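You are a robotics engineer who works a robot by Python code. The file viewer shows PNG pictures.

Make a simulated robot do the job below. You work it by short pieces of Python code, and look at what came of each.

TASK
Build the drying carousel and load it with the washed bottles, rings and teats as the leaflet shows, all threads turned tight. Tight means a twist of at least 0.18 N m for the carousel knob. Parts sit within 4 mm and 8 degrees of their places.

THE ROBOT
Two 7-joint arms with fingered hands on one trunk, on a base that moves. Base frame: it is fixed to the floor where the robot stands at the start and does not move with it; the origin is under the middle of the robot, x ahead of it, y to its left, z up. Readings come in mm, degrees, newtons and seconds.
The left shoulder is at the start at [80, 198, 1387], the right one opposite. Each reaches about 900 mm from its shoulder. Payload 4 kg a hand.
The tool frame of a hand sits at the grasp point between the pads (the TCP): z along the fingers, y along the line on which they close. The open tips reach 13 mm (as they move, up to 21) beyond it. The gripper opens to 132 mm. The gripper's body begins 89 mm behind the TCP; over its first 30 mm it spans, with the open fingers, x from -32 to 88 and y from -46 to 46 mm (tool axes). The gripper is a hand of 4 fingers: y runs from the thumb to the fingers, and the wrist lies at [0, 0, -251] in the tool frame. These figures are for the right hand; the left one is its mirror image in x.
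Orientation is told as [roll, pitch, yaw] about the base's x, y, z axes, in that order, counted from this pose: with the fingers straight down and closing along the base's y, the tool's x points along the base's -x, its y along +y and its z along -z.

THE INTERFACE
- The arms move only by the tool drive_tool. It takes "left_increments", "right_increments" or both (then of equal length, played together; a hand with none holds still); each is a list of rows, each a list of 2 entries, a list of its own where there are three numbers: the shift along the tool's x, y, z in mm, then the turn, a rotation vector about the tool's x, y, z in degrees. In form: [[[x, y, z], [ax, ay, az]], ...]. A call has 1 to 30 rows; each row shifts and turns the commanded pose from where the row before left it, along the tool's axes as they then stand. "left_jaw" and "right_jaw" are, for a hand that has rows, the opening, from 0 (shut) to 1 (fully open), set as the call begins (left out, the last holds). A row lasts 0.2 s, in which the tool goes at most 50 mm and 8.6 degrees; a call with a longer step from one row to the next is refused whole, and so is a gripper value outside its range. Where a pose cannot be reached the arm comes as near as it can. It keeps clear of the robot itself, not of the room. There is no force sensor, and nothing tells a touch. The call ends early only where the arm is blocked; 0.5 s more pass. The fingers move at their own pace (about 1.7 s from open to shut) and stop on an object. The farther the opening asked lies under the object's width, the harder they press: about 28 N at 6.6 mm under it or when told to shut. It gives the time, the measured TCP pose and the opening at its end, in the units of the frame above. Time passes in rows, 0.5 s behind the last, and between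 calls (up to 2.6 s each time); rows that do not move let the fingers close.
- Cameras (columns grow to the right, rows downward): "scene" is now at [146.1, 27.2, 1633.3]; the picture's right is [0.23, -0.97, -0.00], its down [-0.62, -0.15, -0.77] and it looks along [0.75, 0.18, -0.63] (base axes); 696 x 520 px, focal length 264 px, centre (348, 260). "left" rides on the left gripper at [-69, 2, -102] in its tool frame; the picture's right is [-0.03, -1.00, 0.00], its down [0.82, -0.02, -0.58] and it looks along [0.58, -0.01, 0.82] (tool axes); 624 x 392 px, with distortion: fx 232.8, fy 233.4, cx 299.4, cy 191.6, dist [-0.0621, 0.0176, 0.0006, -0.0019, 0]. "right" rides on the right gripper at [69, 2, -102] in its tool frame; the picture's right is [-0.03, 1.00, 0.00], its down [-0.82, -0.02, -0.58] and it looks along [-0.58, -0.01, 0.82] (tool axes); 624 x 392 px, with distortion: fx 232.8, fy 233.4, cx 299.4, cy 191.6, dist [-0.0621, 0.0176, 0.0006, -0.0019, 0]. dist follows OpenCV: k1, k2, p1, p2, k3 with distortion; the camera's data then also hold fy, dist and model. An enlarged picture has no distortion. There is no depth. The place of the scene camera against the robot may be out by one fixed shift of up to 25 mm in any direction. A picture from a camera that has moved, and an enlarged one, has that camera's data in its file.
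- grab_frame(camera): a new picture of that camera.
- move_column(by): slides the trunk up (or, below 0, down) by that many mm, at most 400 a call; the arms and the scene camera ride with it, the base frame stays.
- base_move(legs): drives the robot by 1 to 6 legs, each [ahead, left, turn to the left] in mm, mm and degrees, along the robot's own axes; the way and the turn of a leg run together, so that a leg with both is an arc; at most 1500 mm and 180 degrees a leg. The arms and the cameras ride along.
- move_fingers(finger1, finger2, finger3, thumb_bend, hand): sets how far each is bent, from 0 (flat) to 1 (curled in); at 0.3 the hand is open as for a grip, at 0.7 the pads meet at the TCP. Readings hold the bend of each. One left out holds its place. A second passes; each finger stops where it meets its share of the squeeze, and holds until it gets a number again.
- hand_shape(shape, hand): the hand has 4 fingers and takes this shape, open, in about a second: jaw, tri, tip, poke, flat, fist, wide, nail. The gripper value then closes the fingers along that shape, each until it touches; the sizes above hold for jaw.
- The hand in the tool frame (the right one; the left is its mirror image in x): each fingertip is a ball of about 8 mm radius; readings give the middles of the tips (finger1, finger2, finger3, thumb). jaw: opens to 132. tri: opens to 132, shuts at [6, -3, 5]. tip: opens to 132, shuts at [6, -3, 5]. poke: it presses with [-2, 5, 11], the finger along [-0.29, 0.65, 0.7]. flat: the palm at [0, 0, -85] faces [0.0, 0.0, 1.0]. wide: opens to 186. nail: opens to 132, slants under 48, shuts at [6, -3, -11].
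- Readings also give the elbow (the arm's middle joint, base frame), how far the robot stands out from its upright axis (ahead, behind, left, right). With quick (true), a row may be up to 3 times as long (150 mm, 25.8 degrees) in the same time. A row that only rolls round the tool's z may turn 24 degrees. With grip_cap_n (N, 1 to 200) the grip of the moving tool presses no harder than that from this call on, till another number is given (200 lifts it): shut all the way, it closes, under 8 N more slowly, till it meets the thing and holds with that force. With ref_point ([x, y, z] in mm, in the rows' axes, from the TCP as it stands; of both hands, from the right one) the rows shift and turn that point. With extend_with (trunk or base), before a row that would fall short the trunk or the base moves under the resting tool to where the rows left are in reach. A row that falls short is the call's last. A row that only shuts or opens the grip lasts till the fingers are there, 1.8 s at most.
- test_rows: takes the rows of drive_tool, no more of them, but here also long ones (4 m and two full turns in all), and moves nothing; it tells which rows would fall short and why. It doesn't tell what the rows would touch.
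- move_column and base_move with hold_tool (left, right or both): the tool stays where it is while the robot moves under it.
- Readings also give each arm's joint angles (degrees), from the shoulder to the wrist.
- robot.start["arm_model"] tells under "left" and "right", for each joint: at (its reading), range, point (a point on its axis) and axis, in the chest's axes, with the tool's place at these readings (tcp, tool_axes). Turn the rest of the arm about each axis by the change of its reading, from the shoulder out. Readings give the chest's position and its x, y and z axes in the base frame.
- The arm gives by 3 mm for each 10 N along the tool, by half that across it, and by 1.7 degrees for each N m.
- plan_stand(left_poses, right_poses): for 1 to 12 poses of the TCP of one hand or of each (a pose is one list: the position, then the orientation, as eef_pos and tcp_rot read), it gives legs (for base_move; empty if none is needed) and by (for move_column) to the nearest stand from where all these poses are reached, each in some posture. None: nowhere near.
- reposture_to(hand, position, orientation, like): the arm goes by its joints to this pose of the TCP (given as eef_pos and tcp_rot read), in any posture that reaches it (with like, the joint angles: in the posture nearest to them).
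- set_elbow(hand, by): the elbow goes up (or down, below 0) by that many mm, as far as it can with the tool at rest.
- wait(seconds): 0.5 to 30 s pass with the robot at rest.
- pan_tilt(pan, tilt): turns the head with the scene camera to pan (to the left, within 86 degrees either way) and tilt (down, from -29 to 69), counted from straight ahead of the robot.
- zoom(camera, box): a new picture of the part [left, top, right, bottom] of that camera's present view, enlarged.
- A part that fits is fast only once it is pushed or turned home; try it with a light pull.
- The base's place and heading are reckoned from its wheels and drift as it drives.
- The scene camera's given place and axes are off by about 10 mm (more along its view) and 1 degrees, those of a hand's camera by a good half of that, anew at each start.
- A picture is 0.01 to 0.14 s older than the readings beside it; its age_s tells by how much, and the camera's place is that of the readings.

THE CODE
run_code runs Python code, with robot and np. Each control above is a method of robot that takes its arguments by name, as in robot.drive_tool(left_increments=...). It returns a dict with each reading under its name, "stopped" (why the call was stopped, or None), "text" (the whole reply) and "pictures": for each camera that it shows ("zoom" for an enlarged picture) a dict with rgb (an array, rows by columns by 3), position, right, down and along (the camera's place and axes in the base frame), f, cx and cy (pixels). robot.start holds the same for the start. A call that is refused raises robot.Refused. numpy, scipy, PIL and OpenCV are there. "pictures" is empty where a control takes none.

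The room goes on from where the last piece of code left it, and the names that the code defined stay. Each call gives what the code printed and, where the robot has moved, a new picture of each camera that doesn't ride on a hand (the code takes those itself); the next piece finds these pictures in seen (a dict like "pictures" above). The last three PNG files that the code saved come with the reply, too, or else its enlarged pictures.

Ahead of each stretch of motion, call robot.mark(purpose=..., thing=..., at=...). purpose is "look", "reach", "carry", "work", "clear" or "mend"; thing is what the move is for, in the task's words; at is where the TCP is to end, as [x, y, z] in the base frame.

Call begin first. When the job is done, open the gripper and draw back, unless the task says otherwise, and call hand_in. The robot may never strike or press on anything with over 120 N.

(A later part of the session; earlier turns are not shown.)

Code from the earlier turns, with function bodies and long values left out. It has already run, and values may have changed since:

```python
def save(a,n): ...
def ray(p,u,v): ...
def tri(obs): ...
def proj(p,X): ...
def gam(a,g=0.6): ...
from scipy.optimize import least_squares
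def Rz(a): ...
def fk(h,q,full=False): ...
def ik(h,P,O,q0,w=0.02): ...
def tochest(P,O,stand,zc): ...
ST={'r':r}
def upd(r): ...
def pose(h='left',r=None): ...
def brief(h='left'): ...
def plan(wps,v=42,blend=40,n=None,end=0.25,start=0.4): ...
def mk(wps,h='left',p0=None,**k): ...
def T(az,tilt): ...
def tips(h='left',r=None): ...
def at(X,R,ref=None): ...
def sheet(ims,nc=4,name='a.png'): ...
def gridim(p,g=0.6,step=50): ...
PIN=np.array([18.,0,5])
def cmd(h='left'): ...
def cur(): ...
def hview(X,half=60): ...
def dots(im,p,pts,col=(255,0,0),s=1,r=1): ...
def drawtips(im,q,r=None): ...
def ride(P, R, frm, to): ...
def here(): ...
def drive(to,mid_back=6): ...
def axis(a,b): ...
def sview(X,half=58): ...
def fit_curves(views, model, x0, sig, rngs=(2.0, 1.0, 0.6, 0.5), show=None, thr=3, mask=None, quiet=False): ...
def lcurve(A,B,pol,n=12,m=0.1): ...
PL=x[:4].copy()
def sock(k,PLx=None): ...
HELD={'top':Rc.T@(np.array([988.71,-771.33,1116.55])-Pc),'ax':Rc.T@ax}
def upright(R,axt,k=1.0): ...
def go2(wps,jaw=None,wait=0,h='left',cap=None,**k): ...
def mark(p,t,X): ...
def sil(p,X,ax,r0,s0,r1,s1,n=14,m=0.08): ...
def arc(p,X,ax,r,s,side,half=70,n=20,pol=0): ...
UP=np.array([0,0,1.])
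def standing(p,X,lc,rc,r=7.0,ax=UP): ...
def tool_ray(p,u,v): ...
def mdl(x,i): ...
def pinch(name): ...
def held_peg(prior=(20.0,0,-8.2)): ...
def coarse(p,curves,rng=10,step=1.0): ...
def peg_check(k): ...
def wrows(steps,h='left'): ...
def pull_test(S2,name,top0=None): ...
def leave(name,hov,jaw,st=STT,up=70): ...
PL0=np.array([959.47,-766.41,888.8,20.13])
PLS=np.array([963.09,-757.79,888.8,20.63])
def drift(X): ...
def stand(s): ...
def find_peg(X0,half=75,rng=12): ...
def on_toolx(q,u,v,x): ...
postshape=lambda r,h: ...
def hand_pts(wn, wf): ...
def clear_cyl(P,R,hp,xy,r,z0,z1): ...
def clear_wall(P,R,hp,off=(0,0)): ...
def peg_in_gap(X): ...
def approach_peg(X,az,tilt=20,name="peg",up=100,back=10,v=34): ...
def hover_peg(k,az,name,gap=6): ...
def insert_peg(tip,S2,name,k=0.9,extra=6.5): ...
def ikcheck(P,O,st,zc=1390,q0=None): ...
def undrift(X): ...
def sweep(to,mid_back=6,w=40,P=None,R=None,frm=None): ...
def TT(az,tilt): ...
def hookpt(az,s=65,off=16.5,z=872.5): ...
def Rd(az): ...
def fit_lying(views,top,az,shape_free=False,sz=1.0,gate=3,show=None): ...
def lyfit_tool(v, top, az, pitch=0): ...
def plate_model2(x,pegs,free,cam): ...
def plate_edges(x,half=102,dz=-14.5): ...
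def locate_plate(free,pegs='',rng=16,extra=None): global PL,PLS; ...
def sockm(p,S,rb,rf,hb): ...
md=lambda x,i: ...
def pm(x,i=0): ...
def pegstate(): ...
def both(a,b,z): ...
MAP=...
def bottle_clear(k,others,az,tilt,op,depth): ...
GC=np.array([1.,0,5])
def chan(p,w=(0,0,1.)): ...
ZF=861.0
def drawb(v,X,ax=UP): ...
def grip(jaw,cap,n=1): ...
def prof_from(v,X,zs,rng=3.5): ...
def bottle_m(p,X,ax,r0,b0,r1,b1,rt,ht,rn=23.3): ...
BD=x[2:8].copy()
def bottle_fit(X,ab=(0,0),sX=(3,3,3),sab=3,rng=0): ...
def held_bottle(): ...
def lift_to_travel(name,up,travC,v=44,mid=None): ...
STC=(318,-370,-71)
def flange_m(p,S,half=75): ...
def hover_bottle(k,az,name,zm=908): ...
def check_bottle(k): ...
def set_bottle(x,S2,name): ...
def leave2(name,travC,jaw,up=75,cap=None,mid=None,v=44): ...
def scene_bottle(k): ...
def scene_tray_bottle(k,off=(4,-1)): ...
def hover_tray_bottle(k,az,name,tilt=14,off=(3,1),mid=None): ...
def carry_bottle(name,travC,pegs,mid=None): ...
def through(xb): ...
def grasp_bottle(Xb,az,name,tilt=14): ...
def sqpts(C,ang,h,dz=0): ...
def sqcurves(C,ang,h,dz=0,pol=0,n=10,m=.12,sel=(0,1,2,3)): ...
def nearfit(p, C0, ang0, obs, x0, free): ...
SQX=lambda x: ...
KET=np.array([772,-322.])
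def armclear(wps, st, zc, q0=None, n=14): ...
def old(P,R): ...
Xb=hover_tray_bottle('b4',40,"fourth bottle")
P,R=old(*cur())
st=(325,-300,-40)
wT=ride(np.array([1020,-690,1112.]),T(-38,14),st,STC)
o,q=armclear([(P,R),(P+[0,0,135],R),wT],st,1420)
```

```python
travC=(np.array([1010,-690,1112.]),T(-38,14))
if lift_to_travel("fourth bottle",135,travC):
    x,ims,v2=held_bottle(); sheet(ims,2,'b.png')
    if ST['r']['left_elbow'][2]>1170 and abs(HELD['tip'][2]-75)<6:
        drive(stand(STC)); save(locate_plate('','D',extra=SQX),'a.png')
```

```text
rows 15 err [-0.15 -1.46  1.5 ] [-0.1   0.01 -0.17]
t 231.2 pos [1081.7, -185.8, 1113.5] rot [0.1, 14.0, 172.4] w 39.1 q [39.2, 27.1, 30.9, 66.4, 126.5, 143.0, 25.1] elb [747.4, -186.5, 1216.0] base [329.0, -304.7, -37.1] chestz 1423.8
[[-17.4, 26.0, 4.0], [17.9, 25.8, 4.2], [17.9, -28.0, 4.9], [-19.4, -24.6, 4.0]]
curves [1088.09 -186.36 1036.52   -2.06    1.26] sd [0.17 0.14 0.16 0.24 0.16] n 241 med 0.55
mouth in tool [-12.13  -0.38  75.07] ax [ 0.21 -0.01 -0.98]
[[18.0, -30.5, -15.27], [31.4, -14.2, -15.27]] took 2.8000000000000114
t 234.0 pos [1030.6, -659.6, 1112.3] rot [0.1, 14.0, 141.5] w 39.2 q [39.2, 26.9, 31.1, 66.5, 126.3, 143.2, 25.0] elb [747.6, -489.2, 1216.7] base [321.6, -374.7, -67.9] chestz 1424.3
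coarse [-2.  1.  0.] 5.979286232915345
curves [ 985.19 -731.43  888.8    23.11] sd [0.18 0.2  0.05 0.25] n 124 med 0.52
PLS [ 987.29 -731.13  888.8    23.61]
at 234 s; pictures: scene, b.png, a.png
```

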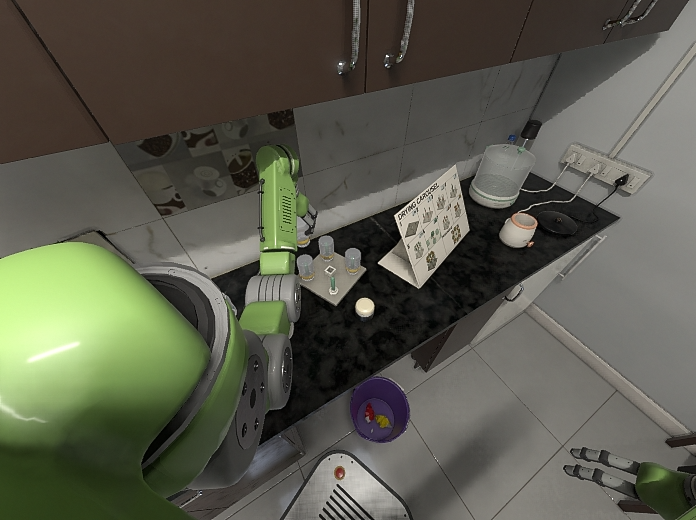

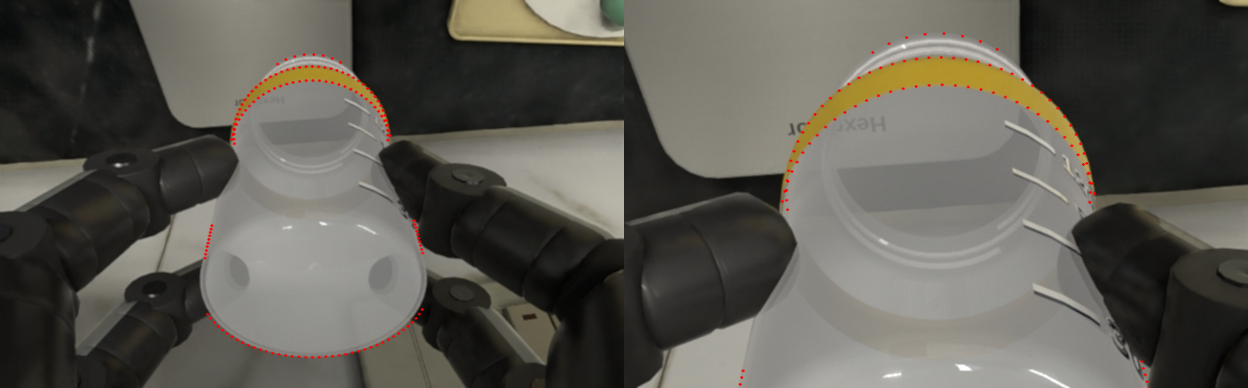

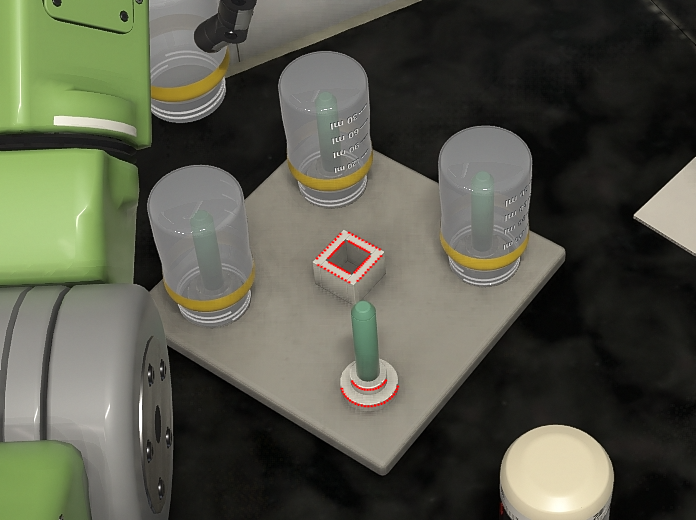

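```python
x,S2=hover_bottle('D',-42,"fourth bottle")
```

```text
curves [1034.95 -662.38 1036.92   -1.6     2.1 ] sd [0.17 0.14 0.15 0.22 0.19] n 237 med 0.54
mouth in tool [-11.73  -0.6   75.13] ax [ 0.2  -0.01 -0.98]
rows 10 err [-1.05 -1.62  2.04] [-0.    0.01 -0.18]
t 236.5 pos [904.3, -701.4, 986.0] rot [-0.5, 11.4, 137.7] w 38.3 q [26.2, 10.8, 21.7, 83.4, 131.5, 131.7, 41.2] elb [649.0, -474.6, 1132.7] base [321.6, -374.6, -67.9] chestz 1418.8
curves [ 907.77 -704.58  909.54   -0.01    0.81] sd [0.16 0.15 0.17 0.23 0.2 ] n 241 med 0.5
mouth in tool [-11.17   0.25  75.54] ax [ 0.19 -0.02 -0.98]
curves [ 910.94 -702.54  888.81] sd [0.16 0.17 0.5 ] n 57 med 0.81
socket moved [ 2.25 -1.46  0.01] mouth-socket [-3.16 -2.04 20.74] tilt [-0.01  0.81] cmd-meas [ 0.98  2.03 -2.16]
at 236 s; pictures: scene, a.png
```

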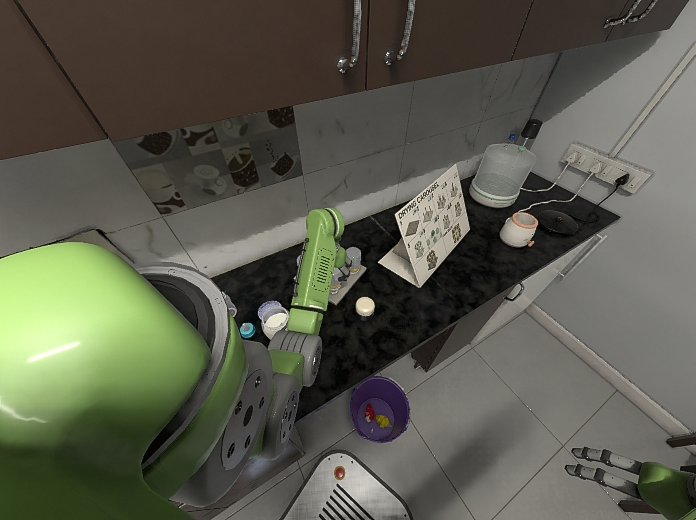

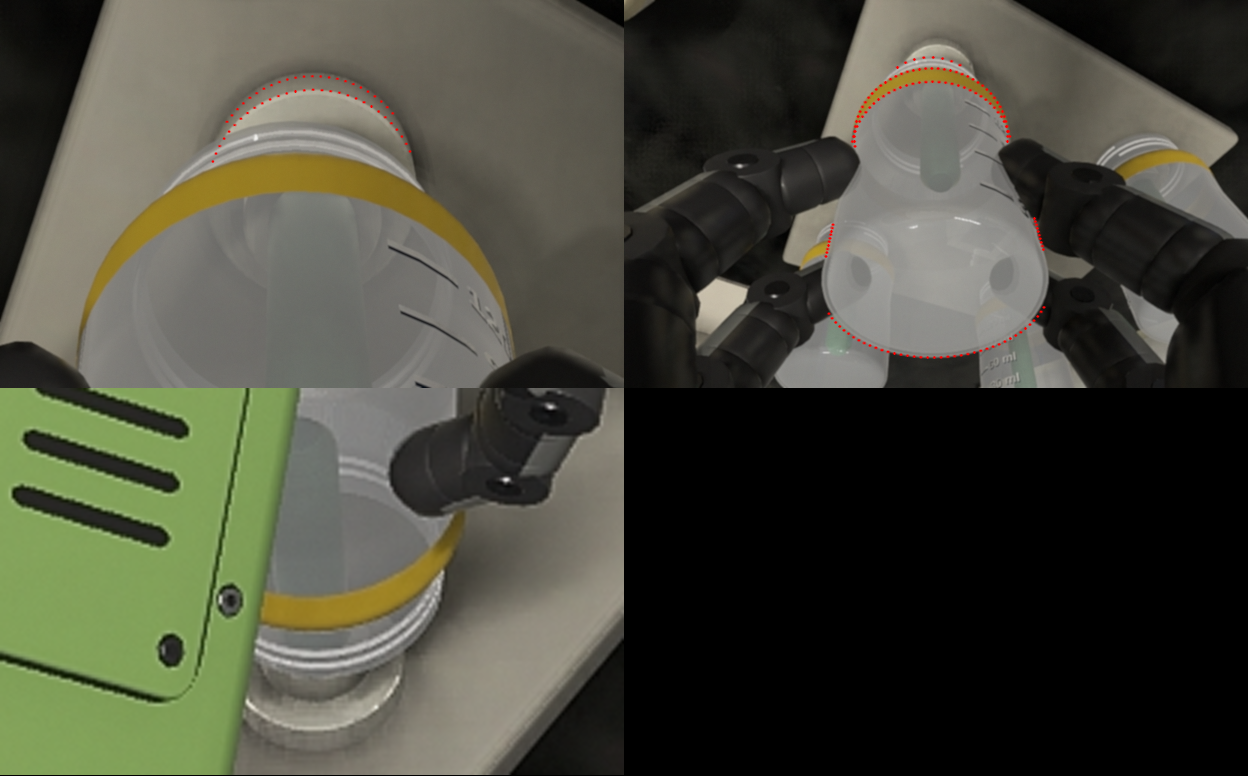

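```python
x2=set_bottle(x,S2,"fourth bottle"); through(x2)
```

```text
t 238.0 pos [907.9, -700.2, 949.0] rot [-0.5, 11.4, 137.7] w 38.6 q [26.7, 12.2, 16.5, 83.1, 136.0, 124.8, 45.2] elb [647.1, -469.6, 1118.1] base [321.6, -374.6, -67.9] chestz 1412.4
curves [ 910.73 -702.14  873.44   -0.22    0.92] sd [0.16 0.16 0.17 0.21 0.22] n 241 med 0.58
mouth in tool [-10.92   0.08  75.45] ax [ 0.18 -0.02 -0.98]
mouth-socket [ -0.21   0.4  -15.36] cmd-meas [0.55 1.23 0.2 ]
mouth - socket [1.2 0.2] 54.240974
at 238 s; pictures: scene, a.png, b.png
```

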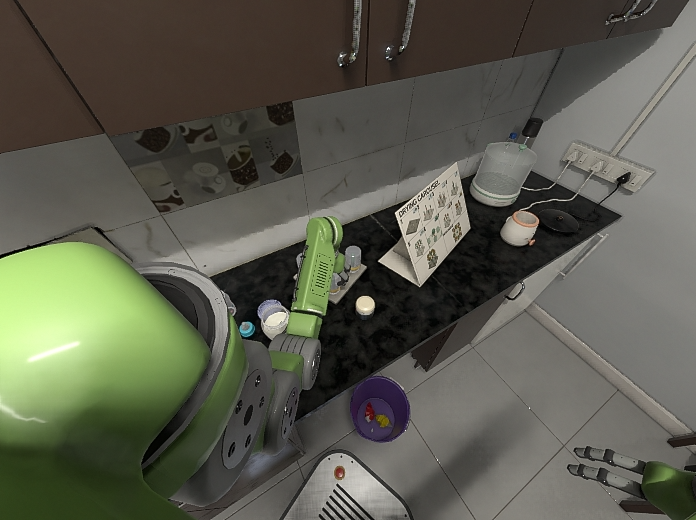

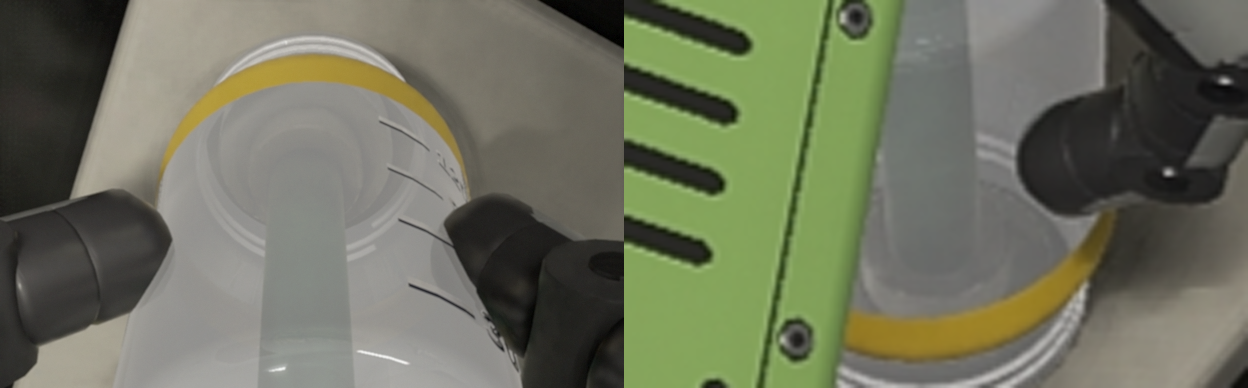

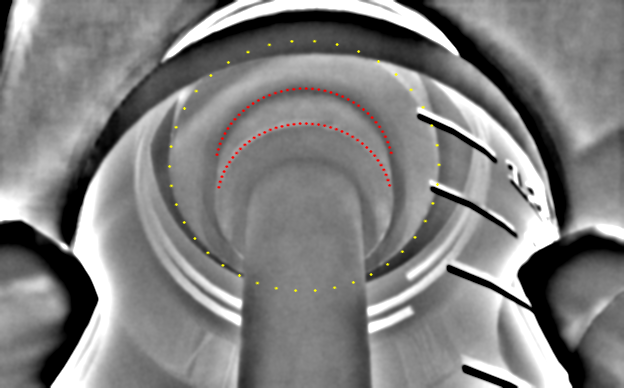

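```python
STT=(335,-60,-35)
tp=ride(np.array([1095,122,1112.]),T(-11,14),STC,STT); print(tp[0])
leave2("fourth bottle",tp,0.55,up=80)
vs=sview(PL[:3]+[0,0,25],58); c=chan(vs); im=vs['rgb'].copy()
xs=fit_curves([vs],lambda x,i:SQX(x),PLS-[2.1,.3,0,.5],[3,3,.05,.3],rngs=(1.5,1,.6))
for k in 'ABCD':
    S_=sock(k,xs); md=lambda x,i=0:bottle_m(vs,np.r_[x[:2],874.4],UP,*BD)
    d,sc=coarse(c,md(S_),4,.5); x=fit_curves([c],md,S_[:2]+d[:2],[3,3],rngs=(1.2,.8,.5),thr=1.5,quiet=True); print(k,x-S_[:2])
    for pts,_,_ in md(x): dots(im,vs,pts,r=.6)
save(im,'a.png'); print(sweep(stand(STT)))
```

```text
[1039.83 -669.48 1112.  ]
rows 10 err [0.19 0.79 1.5 ] [0.01 0.14 0.28]
t 242.3 pos [1061.8, -628.7, 1113.5] rot [0.1, 13.9, 133.3] w 72.0 q [44.5, 32.9, 27.1, 63.9, 128.8, 144.2, 12.3] elb [768.7, -472.8, 1216.8] base [321.6, -374.6, -67.9] chestz 1411.7
curves [ 984.93 -731.52  888.8    23.11] sd [0.2  0.2  0.05 0.29] n 84 med 0.44
A [0.   1.19]
B [-1.65  1.31]
C [-0.33 -1.14]
D [1.63 0.04]
[(1066, -571, 'wall', 75, 'cab', 43), (1085, -473, 'wall', 66, 'cab', 44), (1097, -373, 'wall', 64, 'cab', 47), (1100, -272, 'wall', 70, 'cab', 54), (1110, -172, 'wall', 69, 'cab', 48), (1113, -71, 'wall', 76, 'cab', 45), (1107, 28, 'wall', 91, 'cab', 46), (1094, 128, 'wall', 114, 'cab', 49)]
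at 242 s; pictures: scene, a.png
```

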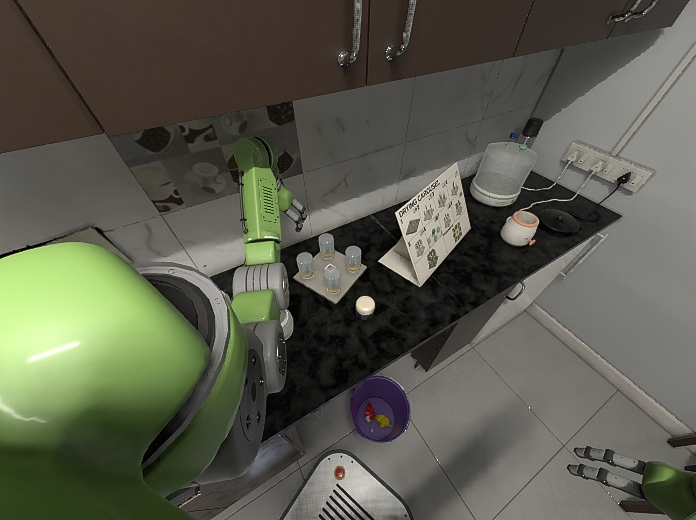

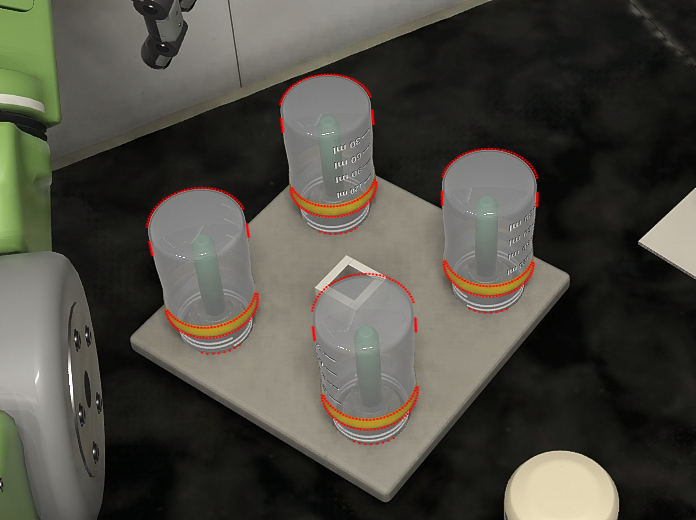

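```python
BOFF={k:Rz(-xs[3])[:2,:2]@np.array(v) for k,v in dict(A=(0,1.19),B=(-1.65,1.31),C=(-.33,-1.14),D=(1.63,.04)).items()}
def locate2(keys='ABCD',rng=14,half=58,extra=None):
    global PL,PLS
    vs=sview(PL[:3]+[0,0,25],half); c=chan(vs); sh=[]
    def md(x,i=0):
        o=[]
        for k in keys: o+=bottle_m(vs,np.r_[sock(k,x)[:2]+Rz(x[3])[:2,:2]@BOFF[k],874.4],UP,*BD)
        return o+(extra(x) if extra else [])
    x0=PLS-[2.1,.3,0,.5]; d,sc=coarse(c,md(x0),rng); print('coarse',d,sc)
    xs=fit_curves([c],md,x0+[*d,0],[3,3,.05,1.5],rngs=(2,1.2,.8,.5),thr=1.5)
    PLS=xs+[2.1,0.3,0,0.5]; PL=PLS+[1.2,-1.2,0,0]; print('PLS',PLS); im=vs['rgb'].copy()
    for pts,_,_ in md(xs): dots(im,vs,pts,r=.6)
    return im
_=locate2()
mark("reach","post",drift([*MAP['post'],1010]))
drive(stand(STT))
Xp=drift([*MAP['post'],960]); vs=sview(Xp,45); vh=hview(Xp,150)
sheet([gridim(vs,.8),gridim(vh,.8)],2)
```

```text
coarse [0. 0. 0.] 5.432877118432019
curves [ 984.94 -731.47  888.8    23.08] sd [0.09 0.08 0.05 0.06] n 587 med 0.82
PLS [ 987.04 -731.17  888.8    23.58]
[[-136.8, 75.5, 18.17], [-97.3, 122.3, 18.17]] took 2.8999999999999773
t 245.2 pos [1067.8, 179.6, 1112.6] rot [0.1, 13.9, 170.2] w 72.4 q [44.5, 32.9, 27.1, 64.0, 128.8, 144.2, 12.3] elb [737.5, 125.3, 1218.0] base [318.2, -61.1, -30.8] chestz 1411.5
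at 245 s; pictures: scene, a.png
```

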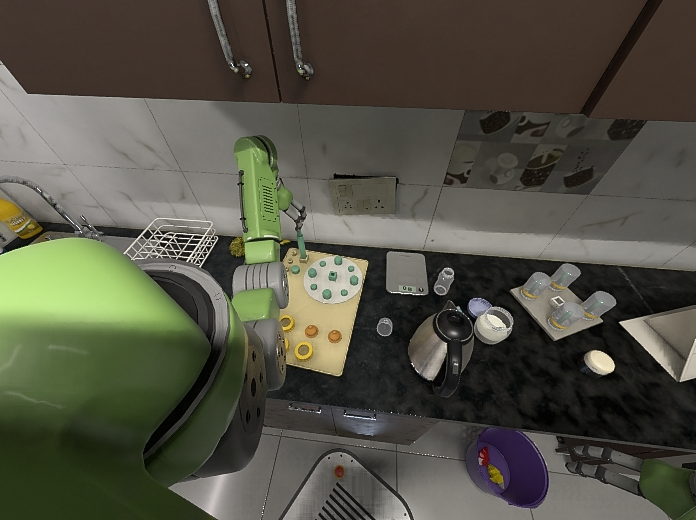

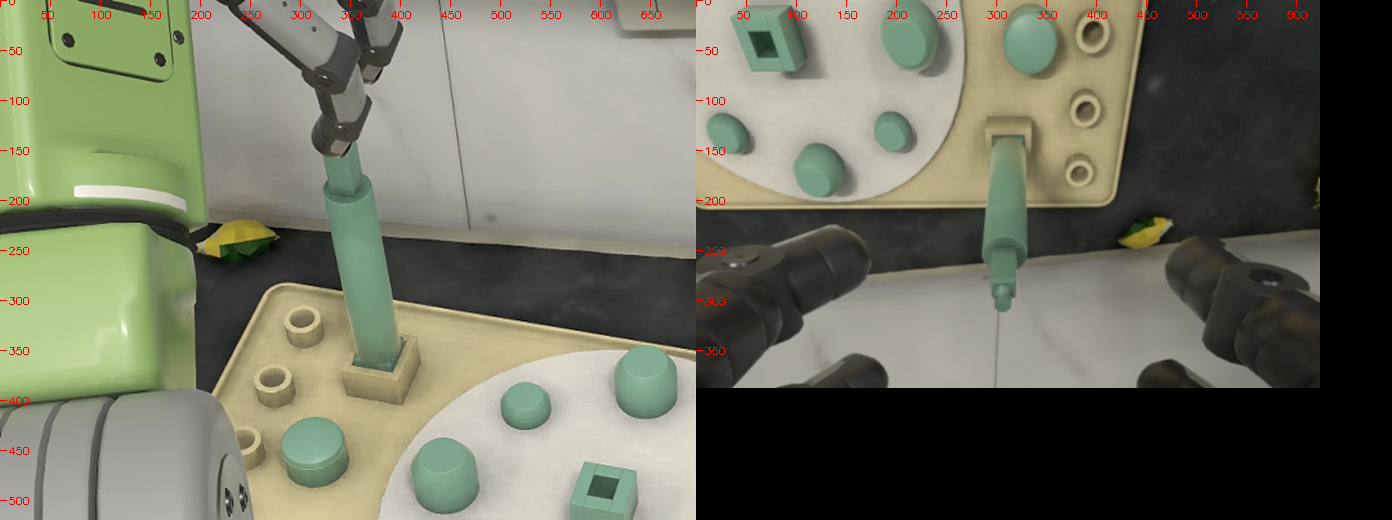

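```python
Xp=drift([*MAP['post'],0])
h1=hview(Xp+[0,0,1015],42); h2=hview(Xp+[0,0,885],42); s1=sview(Xp+[0,0,1005],22); s2=sview(Xp+[0,0,885],22)
sheet([gridim(h1,.8),gridim(h2,.8),gridim(s1,.8),gridim(s2,.8)],2)
```

```text
at 245 s; pictures: a.png
```

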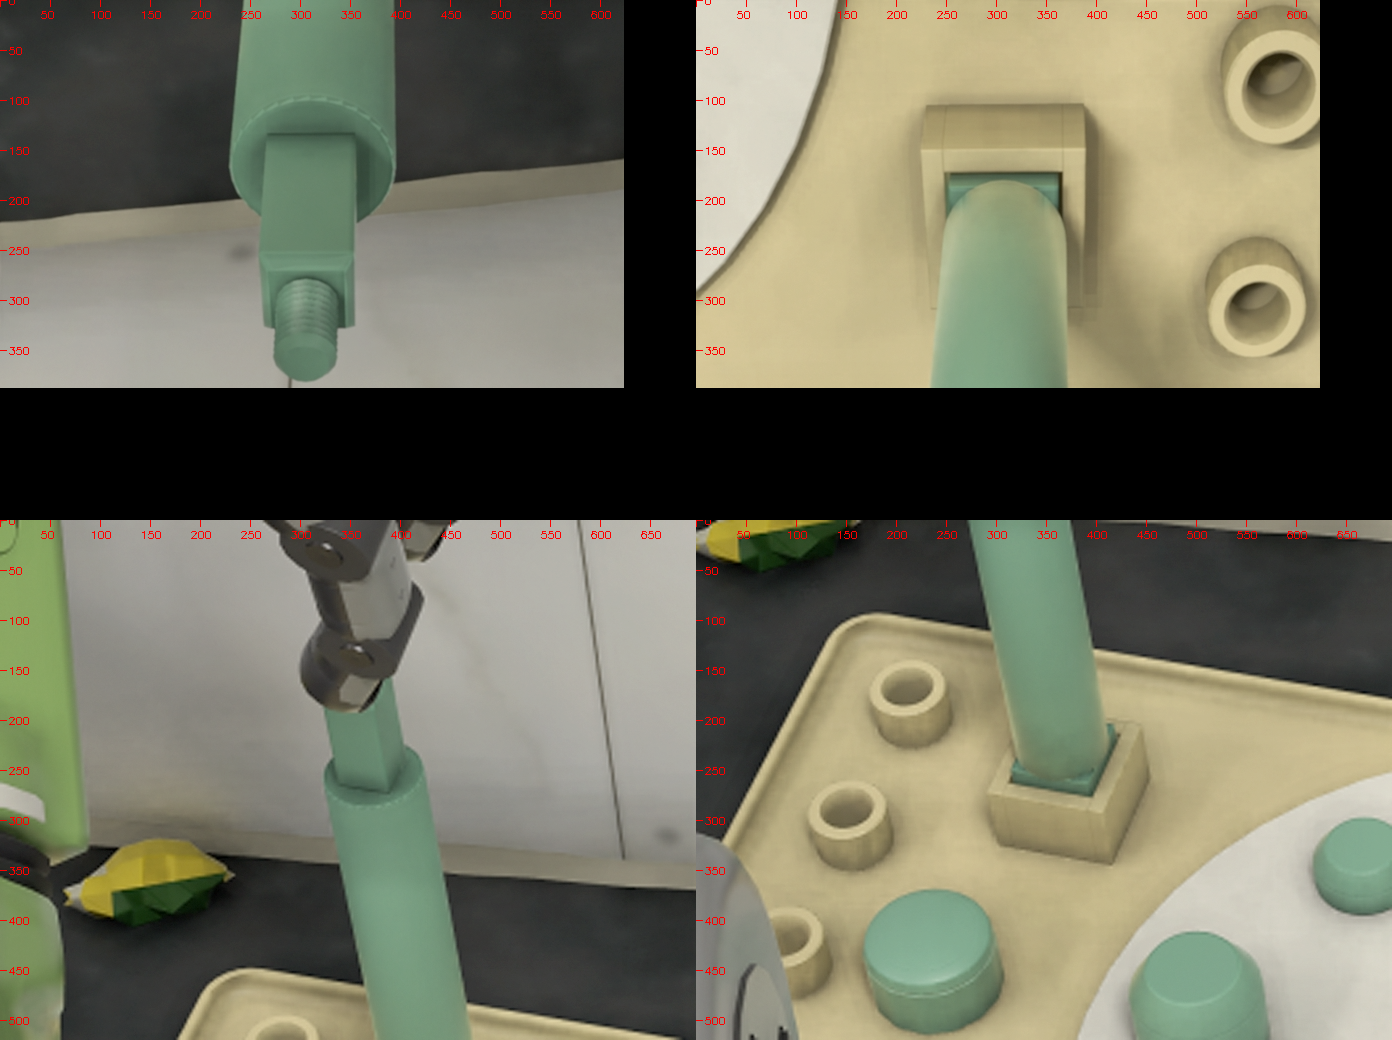

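```python
def sqfit(p,obs,x0,free):
    # x=[x,y,yaw,(half,z)...]; obs (uv,level)
    def f(z):
        x=np.array(x0,float); x[free]=z; e=[]
        for uv,l in obs:
            d=proj(p,sqpts([x[0],x[1],x[4+2*l]],x[2],x[3+2*l]))-uv; e+=list(d[np.argmin((d**2).sum(1))])
        return np.array(e)
    s=least_squares(f,np.array(x0,float)[free]); x=np.array(x0,float); x[free]=s.x; return x,round(np.abs(s.fun).mean(),2)
c=Xp[:2]
print('holder h',sqfit(h2,[((228,104),0),((387,104),0),((225,149),1),((390,149),1),((234,309),1),((385,308),1),((248,173),2),((366,173),2)],[*c,-8,15,861,15,880,11,880],[0,1,2,3,5,6,7,8]))
print('holder s',sqfit(s2,[((296,324),0),((415,342),0),((452,262),0),((292,271),1),((408,287),1),((443,204),1)],[*c,-8,15,861,15,880],[0,1,2,3,5,6]))
def onaxis(p,uv,c):
    d=ray(p,*uv); t=((np.array(c[:2])-p['position'][:2])@d[:2])/(d[:2]@d[:2]); return p['position']+t*d
print(tri([(h1,312,160),(s1,375,255)]))
print(h1['position'],h1['f'],s1['position'],s1['f'])
```

```text
holder h (array([1122.8 ,  165.57,   -8.05,   15.26,  861.  ,   15.11,  880.97,
         10.96,  881.23]), np.float64(0.45))
holder s (array([1126.06,  165.54,   -7.89,   15.06,  861.  ,   14.78,  881.51]), np.float64(1.99))
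(array([1123.88,  165.06,  996.6 ]), [1.4, 1.4])
[ 982.56  193.99 1194.56] 1697.5 [ 442.66  -69.42 1654.7 ] 4177.3
at 245 s; pictures: none, as the robot has not moved
```

```python
c=np.array([1122.8,165.57]); yaw=-8.05
print('head',sqfit(h1,[((268,133),0),((353,133),0),((261,255),1),((353,255),1),((264,326),2),((354,326),2)],[*c,yaw,6.5,998,6.5,1025,6.5,1026],[3,4,5,6,7,8]))
print('head free',sqfit(h1,[((268,133),0),((353,133),0),((261,255),1),((353,255),1),((264,326),1),((354,326),1)],[*c,yaw,6.5,998,6.5,1025],[1,2,3,4,5,6]))
print('stud',onaxis(h1,(305,354),c),'shoulder',onaxis(h1,(312,163),c))
print('foot',sqfit(h2,[((252,186),0),((361,186),0)],[*c,yaw,10,883],[3,4]))
for uv in ((229,165),(395,165)):
    d=ray(h1,*uv); n=np.cross(d,UP); n/=np.linalg.norm(n); print('r',(np.r_[c,0]-h1['position'])@n)
for uv in ((274,345),(337,345)):
    d=ray(h1,*uv); n=np.cross(d,UP); n/=np.linalg.norm(n); print('stud r',(np.r_[c,0]-h1['position'])@n)
for uv in ((247,240),(369,240),(236,380),(372,380)):
    d=ray(h2,*uv); n=np.cross(d,UP); n/=np.linalg.norm(n); print('low r',(np.r_[c,0]-h2['position'])@n)
print(ST['r']['left_fingertips'],ST['r']['left_bend'],PIN)
```

```text
head (array([1122.8 ,  165.57,   -8.05,    5.8 ,  997.86,    5.81, 1024.  ,
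          5.95, 1024.06]), np.float64(0.99))
head free (array([1122.8 ,  165.83,   -7.94,    5.81,  997.95,    5.88, 1024.18]), np.float64(0.36))
stud [1122.85  165.8  1036.13] shoulder [1122.83  165.73  996.63]
foot (array([1122.8 ,  165.57,   -8.05,   10.08,  884.66]), np.float64(0.12))
r -11.298766343901365
r 11.753957198068678
stud r -3.677022522226157
stud r 4.199449335863827
low r -11.405123069541816
low r 11.614468213433321
low r -11.078644674338987
low r 11.828386160056978
[[-17.5, 43.8, 6.1], [18.7, 43.7, 5.1], [18.5, -43.9, 5.3], [-19.4, -43.4, 4.8]] [0.48, 0.48, 0.48, 0.48] [18.  0.  5.]
at 245 s; pictures: none, as the robot has not moved
```

```python
PIN=np.array([19.,0,5]); cP=np.array([1122.8,165.75]); yawP=-8.0
w=at([*cP,1009],T(yawP,14)); mark("reach","post",w[0])
print(ikcheck(*at([*PL0[:2],1022],T(20.13-90,14)),STC,1412))
go2([(w[0]+[-6,1,40],w[1]),w],jaw=0.30,cap=25,v=30,end=.15,blend=25)
def post_m(p,X,ax,yaw,parts='shf'):
    # X: middle of the shoulder; ax: axis (up)
    e1=Rz(yaw)@[1,0,0]; e1=e1-ax*(e1@ax); e1/=np.linalg.norm(e1); e2=np.cross(ax,e1); F=np.stack([e1,e2,ax],1); pt=lambda a,b,s:X+F@[a,b,s]; o=[]
    if 's' in parts: o+=sil(p,X,ax,11.5,-108,11.5,-55,14)+sil(p,X,ax,11.5,-55,11.5,-3,14)
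    if 'h' in parts: o+=[arc(p,X,ax,11.4,0,-1,70,20),lcurve(pt(-5.85,-5.85,27),pt(-5.85,5.85,27),0,8),lcurve(pt(-5.85,-5.85,.6),pt(-5.85,5.85,.6),0,8)]
    return o
h1=hview(np.r_[cP,1005],75); h2=hview(np.r_[cP,900],70)
ims=[]
for p in (h1,h2):
    im=gam(p['rgb'],.8).copy()
    for pts,_,_ in post_m(p,np.r_[cP,997],UP,yawP): dots(im,p,pts,r=.8)
    dots(im,p,sqpts([*cP,881],yawP,15),r=1.5); drawtips(im,p); ims.append(im)
sheet(ims,2); print(tips(),cmd()-cur()[0])
```

```text
(array([ 33.,  25.,  21.,  70., 141., 130.,  13.]), np.float64(0.0), array([ 700., -511., 1168.]))
rows 7 err [ 1.35 -2.28 -0.05] [ 0.  -0.   0.1]
t 247.5 pos [1104.7, 166.2, 1009.2] rot [0.0, 14.0, 172.1] w 39.8 q [42.5, 40.1, 8.9, 59.0, 146.0, 116.0, 32.8] elb [744.8, 118.3, 1195.5] base [318.2, -61.3, -30.8] chestz 1405.1
[[1084.73  141.61  999.75]
 [1119.63  136.16 1008.97]
 [1127.52  191.4  1008.92]
 [1091.9   196.14  999.24]] [0.01 1.61 0.23]
at 248 s; pictures: scene, a.png
```

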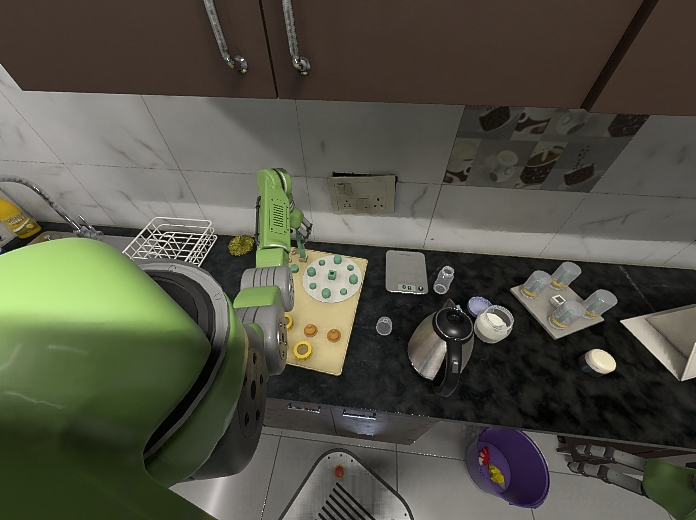

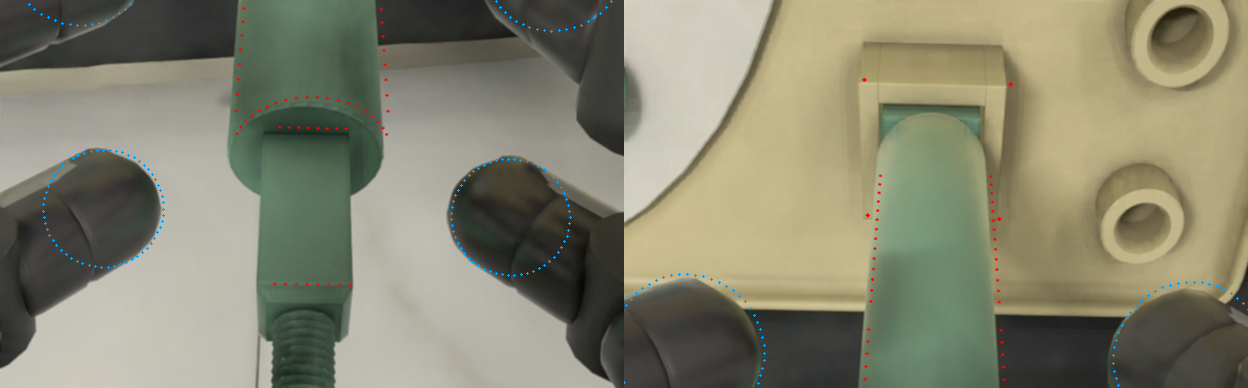

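```python
pinch("post")
def post_fit(X,ab,yaw,sig=(3,3,3,2,2,3),parts='sh',extra=None):
    ax=axis(*ab); V=[hview(X+ax*8,70),hview(X-ax*100,70)]; sh=[]
    def md(x,i):
        a=axis(*x[3:5]); o=post_m(V[i],x[:3],a,x[5],'sh' if i==0 else 's')
        return o+(extra(V[i],x) if extra and i==1 else [])
    x=fit_curves(V,md,np.r_[X,ab,yaw],sig,rngs=(2,1.2,.7,.4),thr=1.2,show=sh)
    P,R=V[0]['P'],V[0]['R']; HELD.update(tip=R.T@(x[:3]-P),ax=R.T@axis(*x[3:5]),e1=R.T@(Rz(x[5])@[1,0,0])); print('in tool',HELD); return x,[gam(s,.8) for s in sh]
x,sh=post_fit(np.r_[cP[0],165,997],(0,0),yawP); sheet(sh,2); print(cmd()-cur()[0])
```

```text
[[-18.2, 27.1, 5.2], [17.7, 13.0, 6.2], [18.0, -12.3, 6.1], [-18.7, -27.9, 5.6]] [0.58, 0.67, 0.67, 0.58]
curves [1122.97  164.18  997.36    0.45   -0.03   -8.06] sd [0.85 0.14 0.96 0.79 0.14 2.92] n 85 med 0.47
in tool {'top': array([34.47, -6.22, -1.76]), 'ax': array([ 0.25, -0.  , -0.97]), 'tip': array([17.54,  0.1 , 16.82]), 'e1': array([0.97, 0.  , 0.24])}
[1.76 1.44 0.14]
at 249 s; pictures: scene, a.png
```

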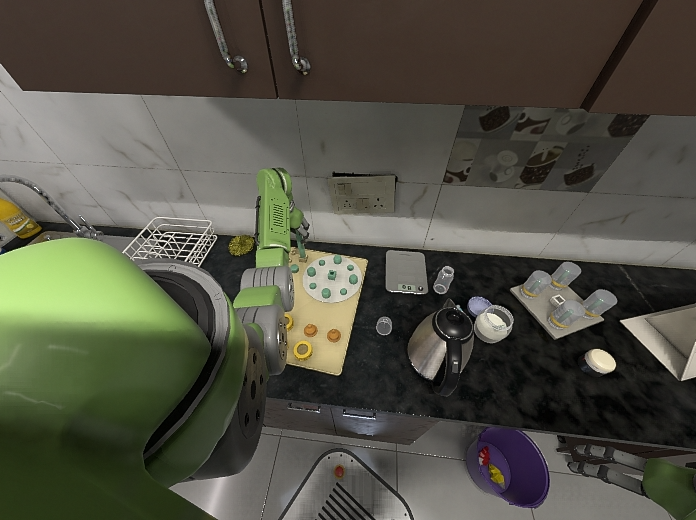

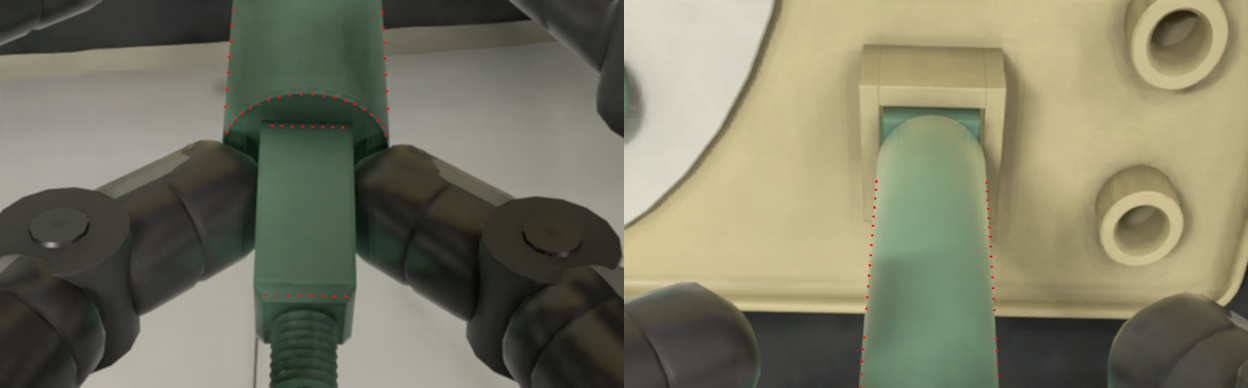

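```python
P,R=cur(); wC=at([*PL0[:2],1147],T(20.13-90,14)); wT=ride(drift(wC[0]),Rz(PLS[3]-PL0[3])@wC[1],here(),stand(STC)); print(wT[0])
mark("carry","post",drift(wC[0])-[0,0,125])
e=cmd()-P; p0=(cmd(),pose()[1])
rows=wrows([[-e[0]*.3,-e[1]*.3,4],[-e[0]*.3,-e[1]*.3,9],[0,0,14]])
p1=(p0[0]+[-e[0]*.6,-e[1]*.6,27],p0[1]); rows+=mk([(p1[0]+[0,0,75],p0[1]),wT],p0=p1,v=36,start=.6,blend=50)
t=robot.test_rows(left_increments=rows); print('every row is in reach' in t)
r=upd(robot.drive_tool(left_increments=rows)); brief(); print(r['left_fingertips'])
P,R=cur(); a=R@HELD['ax']; e1=R@HELD['e1']
x,sh=post_fit(P+R@HELD['tip'],np.degrees(np.arctan(a[:2]/a[2])),np.degrees(np.arctan2(e1[1],e1[0])))
hf=hview(x[:3]-axis(*x[3:5])*125,36); sf=sview(x[:3]-axis(*x[3:5])*125,20); sheet(sh+[gridim(hf,.8),gridim(sf,.8)],2)
```

```text
[1046.95   59.69 1147.25]
True
t 251.5 pos [1046.3, 57.4, 1147.4] rot [0.0, 14.0, 150.2] w 40.0 q [33.8, 24.0, 43.3, 60.6, 121.8, 155.6, -4.8] elb [726.7, 75.5, 1234.8] base [318.2, -61.3, -30.8] chestz 1419.9
[[-18.2, 27.1, 5.2], [17.7, 13.0, 6.2], [18.0, -12.3, 6.1], [-18.7, -27.9, 5.6]]
curves [1065.29   46.78 1136.24    0.33   -0.95  -29.96] sd [0.72 0.4  0.93 0.73 0.41 2.81] n 91 med 0.41
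in tool {'top': array([34.47, -6.22, -1.76]), 'ax': array([ 0.25,  0.01, -0.97]), 'tip': array([17.71,  0.16, 17.32]), 'e1': array([0.97, 0.  , 0.24])}
at 251 s; pictures: scene, a.png
```

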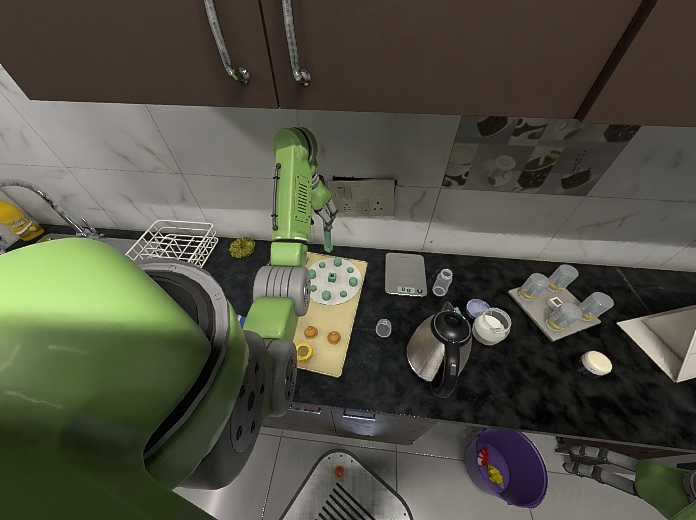

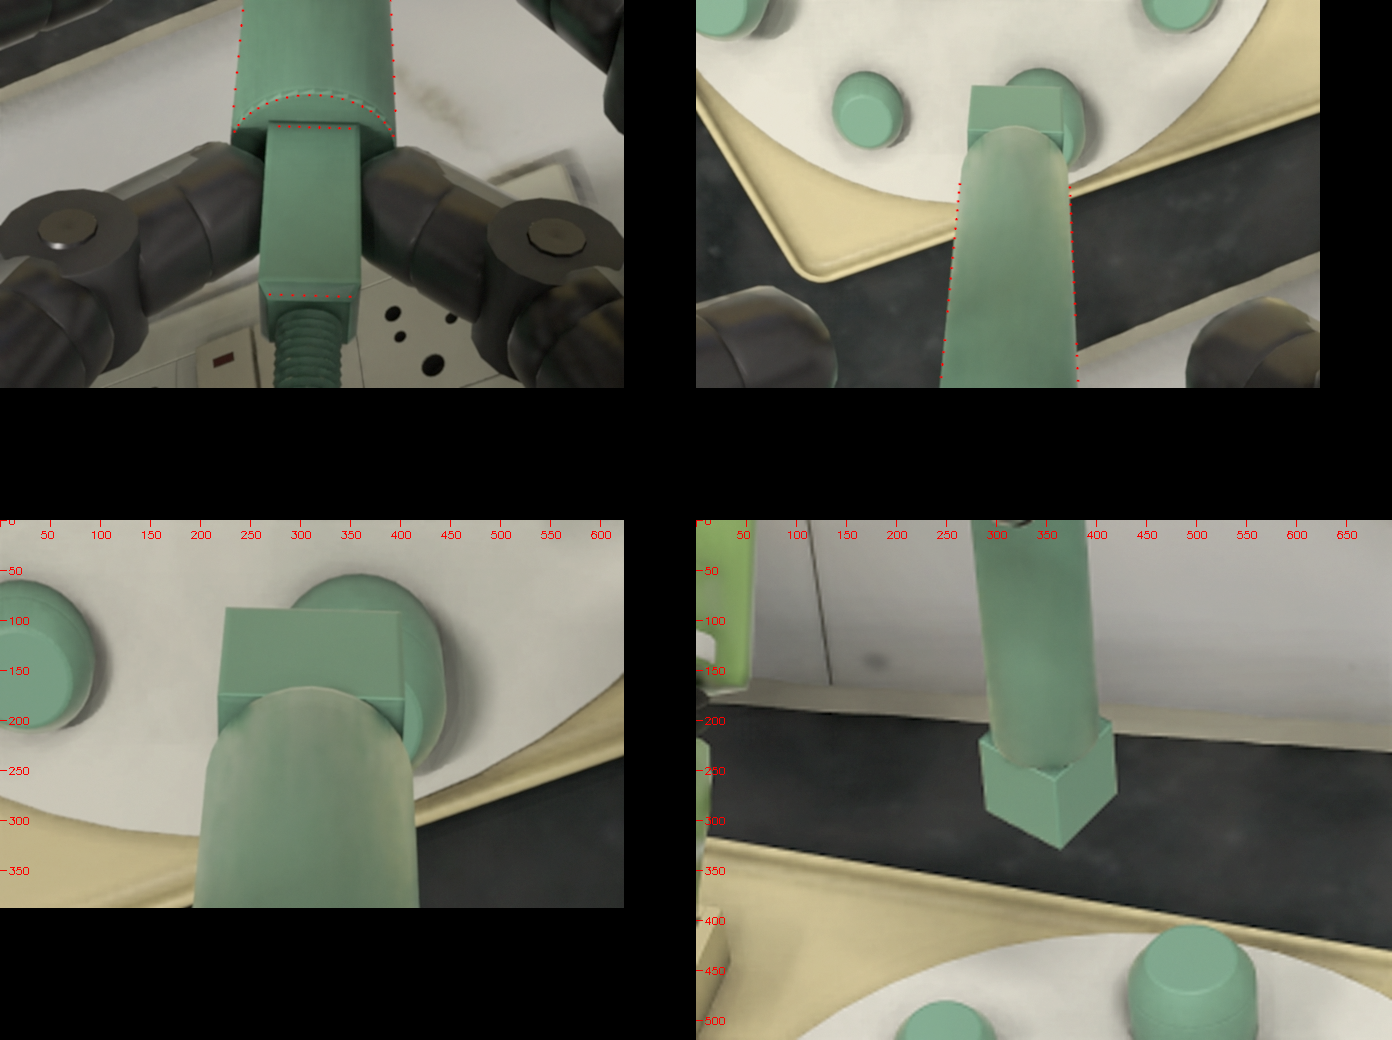

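```python
def frameof(ax,yaw):
    e1=Rz(yaw)@[1,0,0]; e1=e1-ax*(e1@ax); e1/=np.linalg.norm(e1); return np.stack([e1,np.cross(ax,e1),ax],1)
def footpts(X,ax,yaw,h,s): return X+np.array([[a*h,b*h,s] for a,b in ((1,1),(1,-1),(-1,-1),(-1,1))])@frameof(ax,yaw).T
def ffit(p,obs,x0,free):
    def f(z):
        x=np.array(x0,float); x[free]=z; e=[]
        for uv,l in obs:
            d=proj(p,footpts(x[:3],axis(*x[3:5]),x[5],x[6],x[7+l]))-uv; e+=list(d[np.argmin((d**2).sum(1))])
        return np.array(e)
    s=least_squares(f,np.array(x0,float)[free]); x=np.array(x0,float); x[free]=s.x; return x,round(np.abs(s.fun).mean(),2)
oh=[((226,87),1),((401,91),1),((218,175),0),((405,178),0)]; os_=[((283,220),0),((359,255),0),((415,200),0),((290,289),1),((364,329),1),((421,273),1)]
x0=np.r_[x,10,-112.3,-136]
print(ffit(hf,oh,x0,[3,4,5,6,8])); print(ffit(hf,oh,x0,[3,4,5,7,8])); print(ffit(sf,os_,x0,[0,1,5,6,8]))
s1=sview(x[:3]-[0,0,60],42); save(gridim(s1,.8),'a.png')
```

```text
(array([1065.29,   46.78, 1136.24,   -0.41,   -0.55,  -28.92,   10.02,
       -112.3 , -133.92]), np.float64(0.27))
(array([1065.29,   46.78, 1136.24,   -0.32,   -0.6 ,  -28.92,   10.  ,
       -111.95, -133.44]), np.float64(0.27))
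(array([1068.03,   46.2 , 1136.24,    0.33,   -0.95,  -29.12,   10.03,
       -112.3 , -134.33]), np.float64(0.89))
at 251 s; pictures: a.png
```

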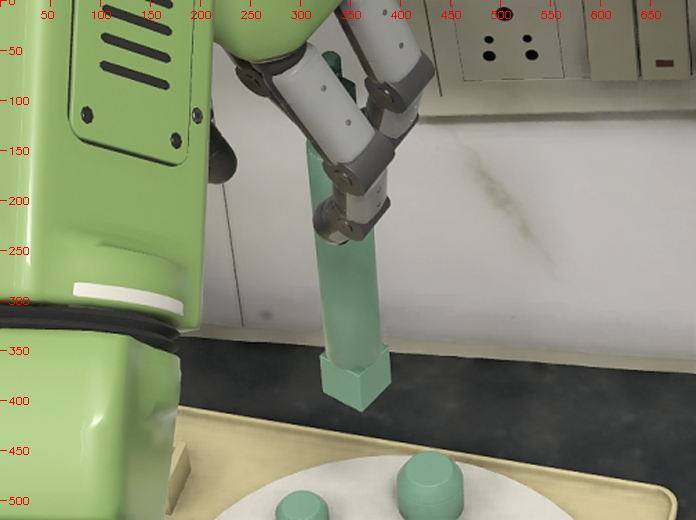

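```python
def post_fit(X,ab,yaw,sig=(3,3,3,2,2,3),zoom=40):
    ax=axis(*ab); V=[hview(X+ax*8,70),hview(X-ax*122,zoom)]; sh=[]
    def md(x,i):
        a=axis(*x[3:5]); F=frameof(a,x[5]); pt=lambda u,v,s:x[:3]+F@[u,v,s]
        if i==0: return sil(V[i],x[:3],a,11.5,-40,11.5,-3,14)+[arc(V[i],x[:3],a,11.5,-.3,-1,70,20),lcurve(pt(-5.9,-5.9,.3),pt(-5.9,5.9,.3),0,8)]+[lcurve(pt(-5.9,s*5.9,18),pt(-5.9,s*5.9,26),0,5) for s in (1,-1)]
        return sil(V[i],x[:3],a,11.5,-100,11.5,-75,12)+[lcurve(pt(-10,-10,-134),pt(-10,10,-134),0,24,.05)]+[lcurve(pt(-10,s*10,-134),pt(-10,s*10,-112),0,12) for s in (1,-1)]
    x=fit_curves(V,md,np.r_[X,ab,yaw],sig,rngs=(1.6,1.0,.6,.4),thr=1.2,show=sh)
    P,R=V[0]['P'],V[0]['R']; a=axis(*x[3:5]); HELD.update(tip=R.T@(x[:3]-P),ax=R.T@a,e1=R.T@frameof(a,x[5])[:,0],foot=R.T@(x[:3]-134*a-P)); print('in tool',HELD['tip'],HELD['ax'],HELD['e1'],'foot',HELD['foot']); return x,[gam(s,.8) for s in sh],V
def held_post(**k):
    P,R=cur(); a=R@HELD['ax']; e1=R@HELD['e1']; return post_fit(P+R@HELD['tip'],np.degrees(np.arctan(a[:2]/a[2])),np.degrees(np.arctan2(e1[1],e1[0])),**k)
P,R=cur(); HELD['ax']=R.T@axis(-.35,-.58); HELD['e1']=R.T@Rz(-28.9)@[1,0,0]
x,sh,V=held_post(); sheet(sh,2,'b.png')
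print(sweep(stand(STC)))
drive(stand(STC)); x,sh,V=held_post()
vh=hview(np.r_[PL[:2],897],60); vs=sview(PL[:3]+[0,0,25],58); sheet([gridim(vh,.8),vs['rgb']],2)
```

```text
curves [1064.9    47.05 1136.58   -0.5    -0.44  -29.04] sd [0.53 0.3  0.65 0.14 0.1  0.58] n 134 med 0.38
in tool [17.33  0.12 16.89] [ 0.24  0.01 -0.97] [ 0.97 -0.01  0.24] foot [-14.53  -1.43 147.04]
[(1071, -81, 'wall', 109, 'cab', 48), (1068, -179, 'wall', 103, 'cab', 47), (1057, -277, 'wall', 105, 'cab', 49), (1039, -373, 'wall', 114, 'cab', 55), (1028, -470, 'wall', 116, 'cab', 47), (1010, -565, 'wall', 126, 'cab', 43), (984, -658, 'wall', 144, 'cab', 42), (950, -749, 'wall', 170, 'cab', 45)]
[[98.1, -122.7, -18.38], [138.1, -75.2, -18.38]] took 3.0999999999999943
t 254.6 pos [980.2, -710.0, 1149.2] rot [0.1, 14.1, 113.7] w 40.0 q [33.8, 24.0, 43.3, 60.6, 121.8, 155.7, -4.8] elb [737.2, -502.6, 1237.1] base [321.4, -372.5, -67.7] chestz 1419.6
curves [ 987.61 -727.97 1137.48   -0.51    0.19  -66.01] sd [0.25 0.52 0.61 0.08 0.14 0.53] n 135 med 0.26
in tool [17.41  0.17 15.83] [ 0.23  0.01 -0.97] [ 0.97 -0.01  0.23] foot [-13.8   -0.91 146.14]
at 255 s; pictures: scene, b.png, a.png
```

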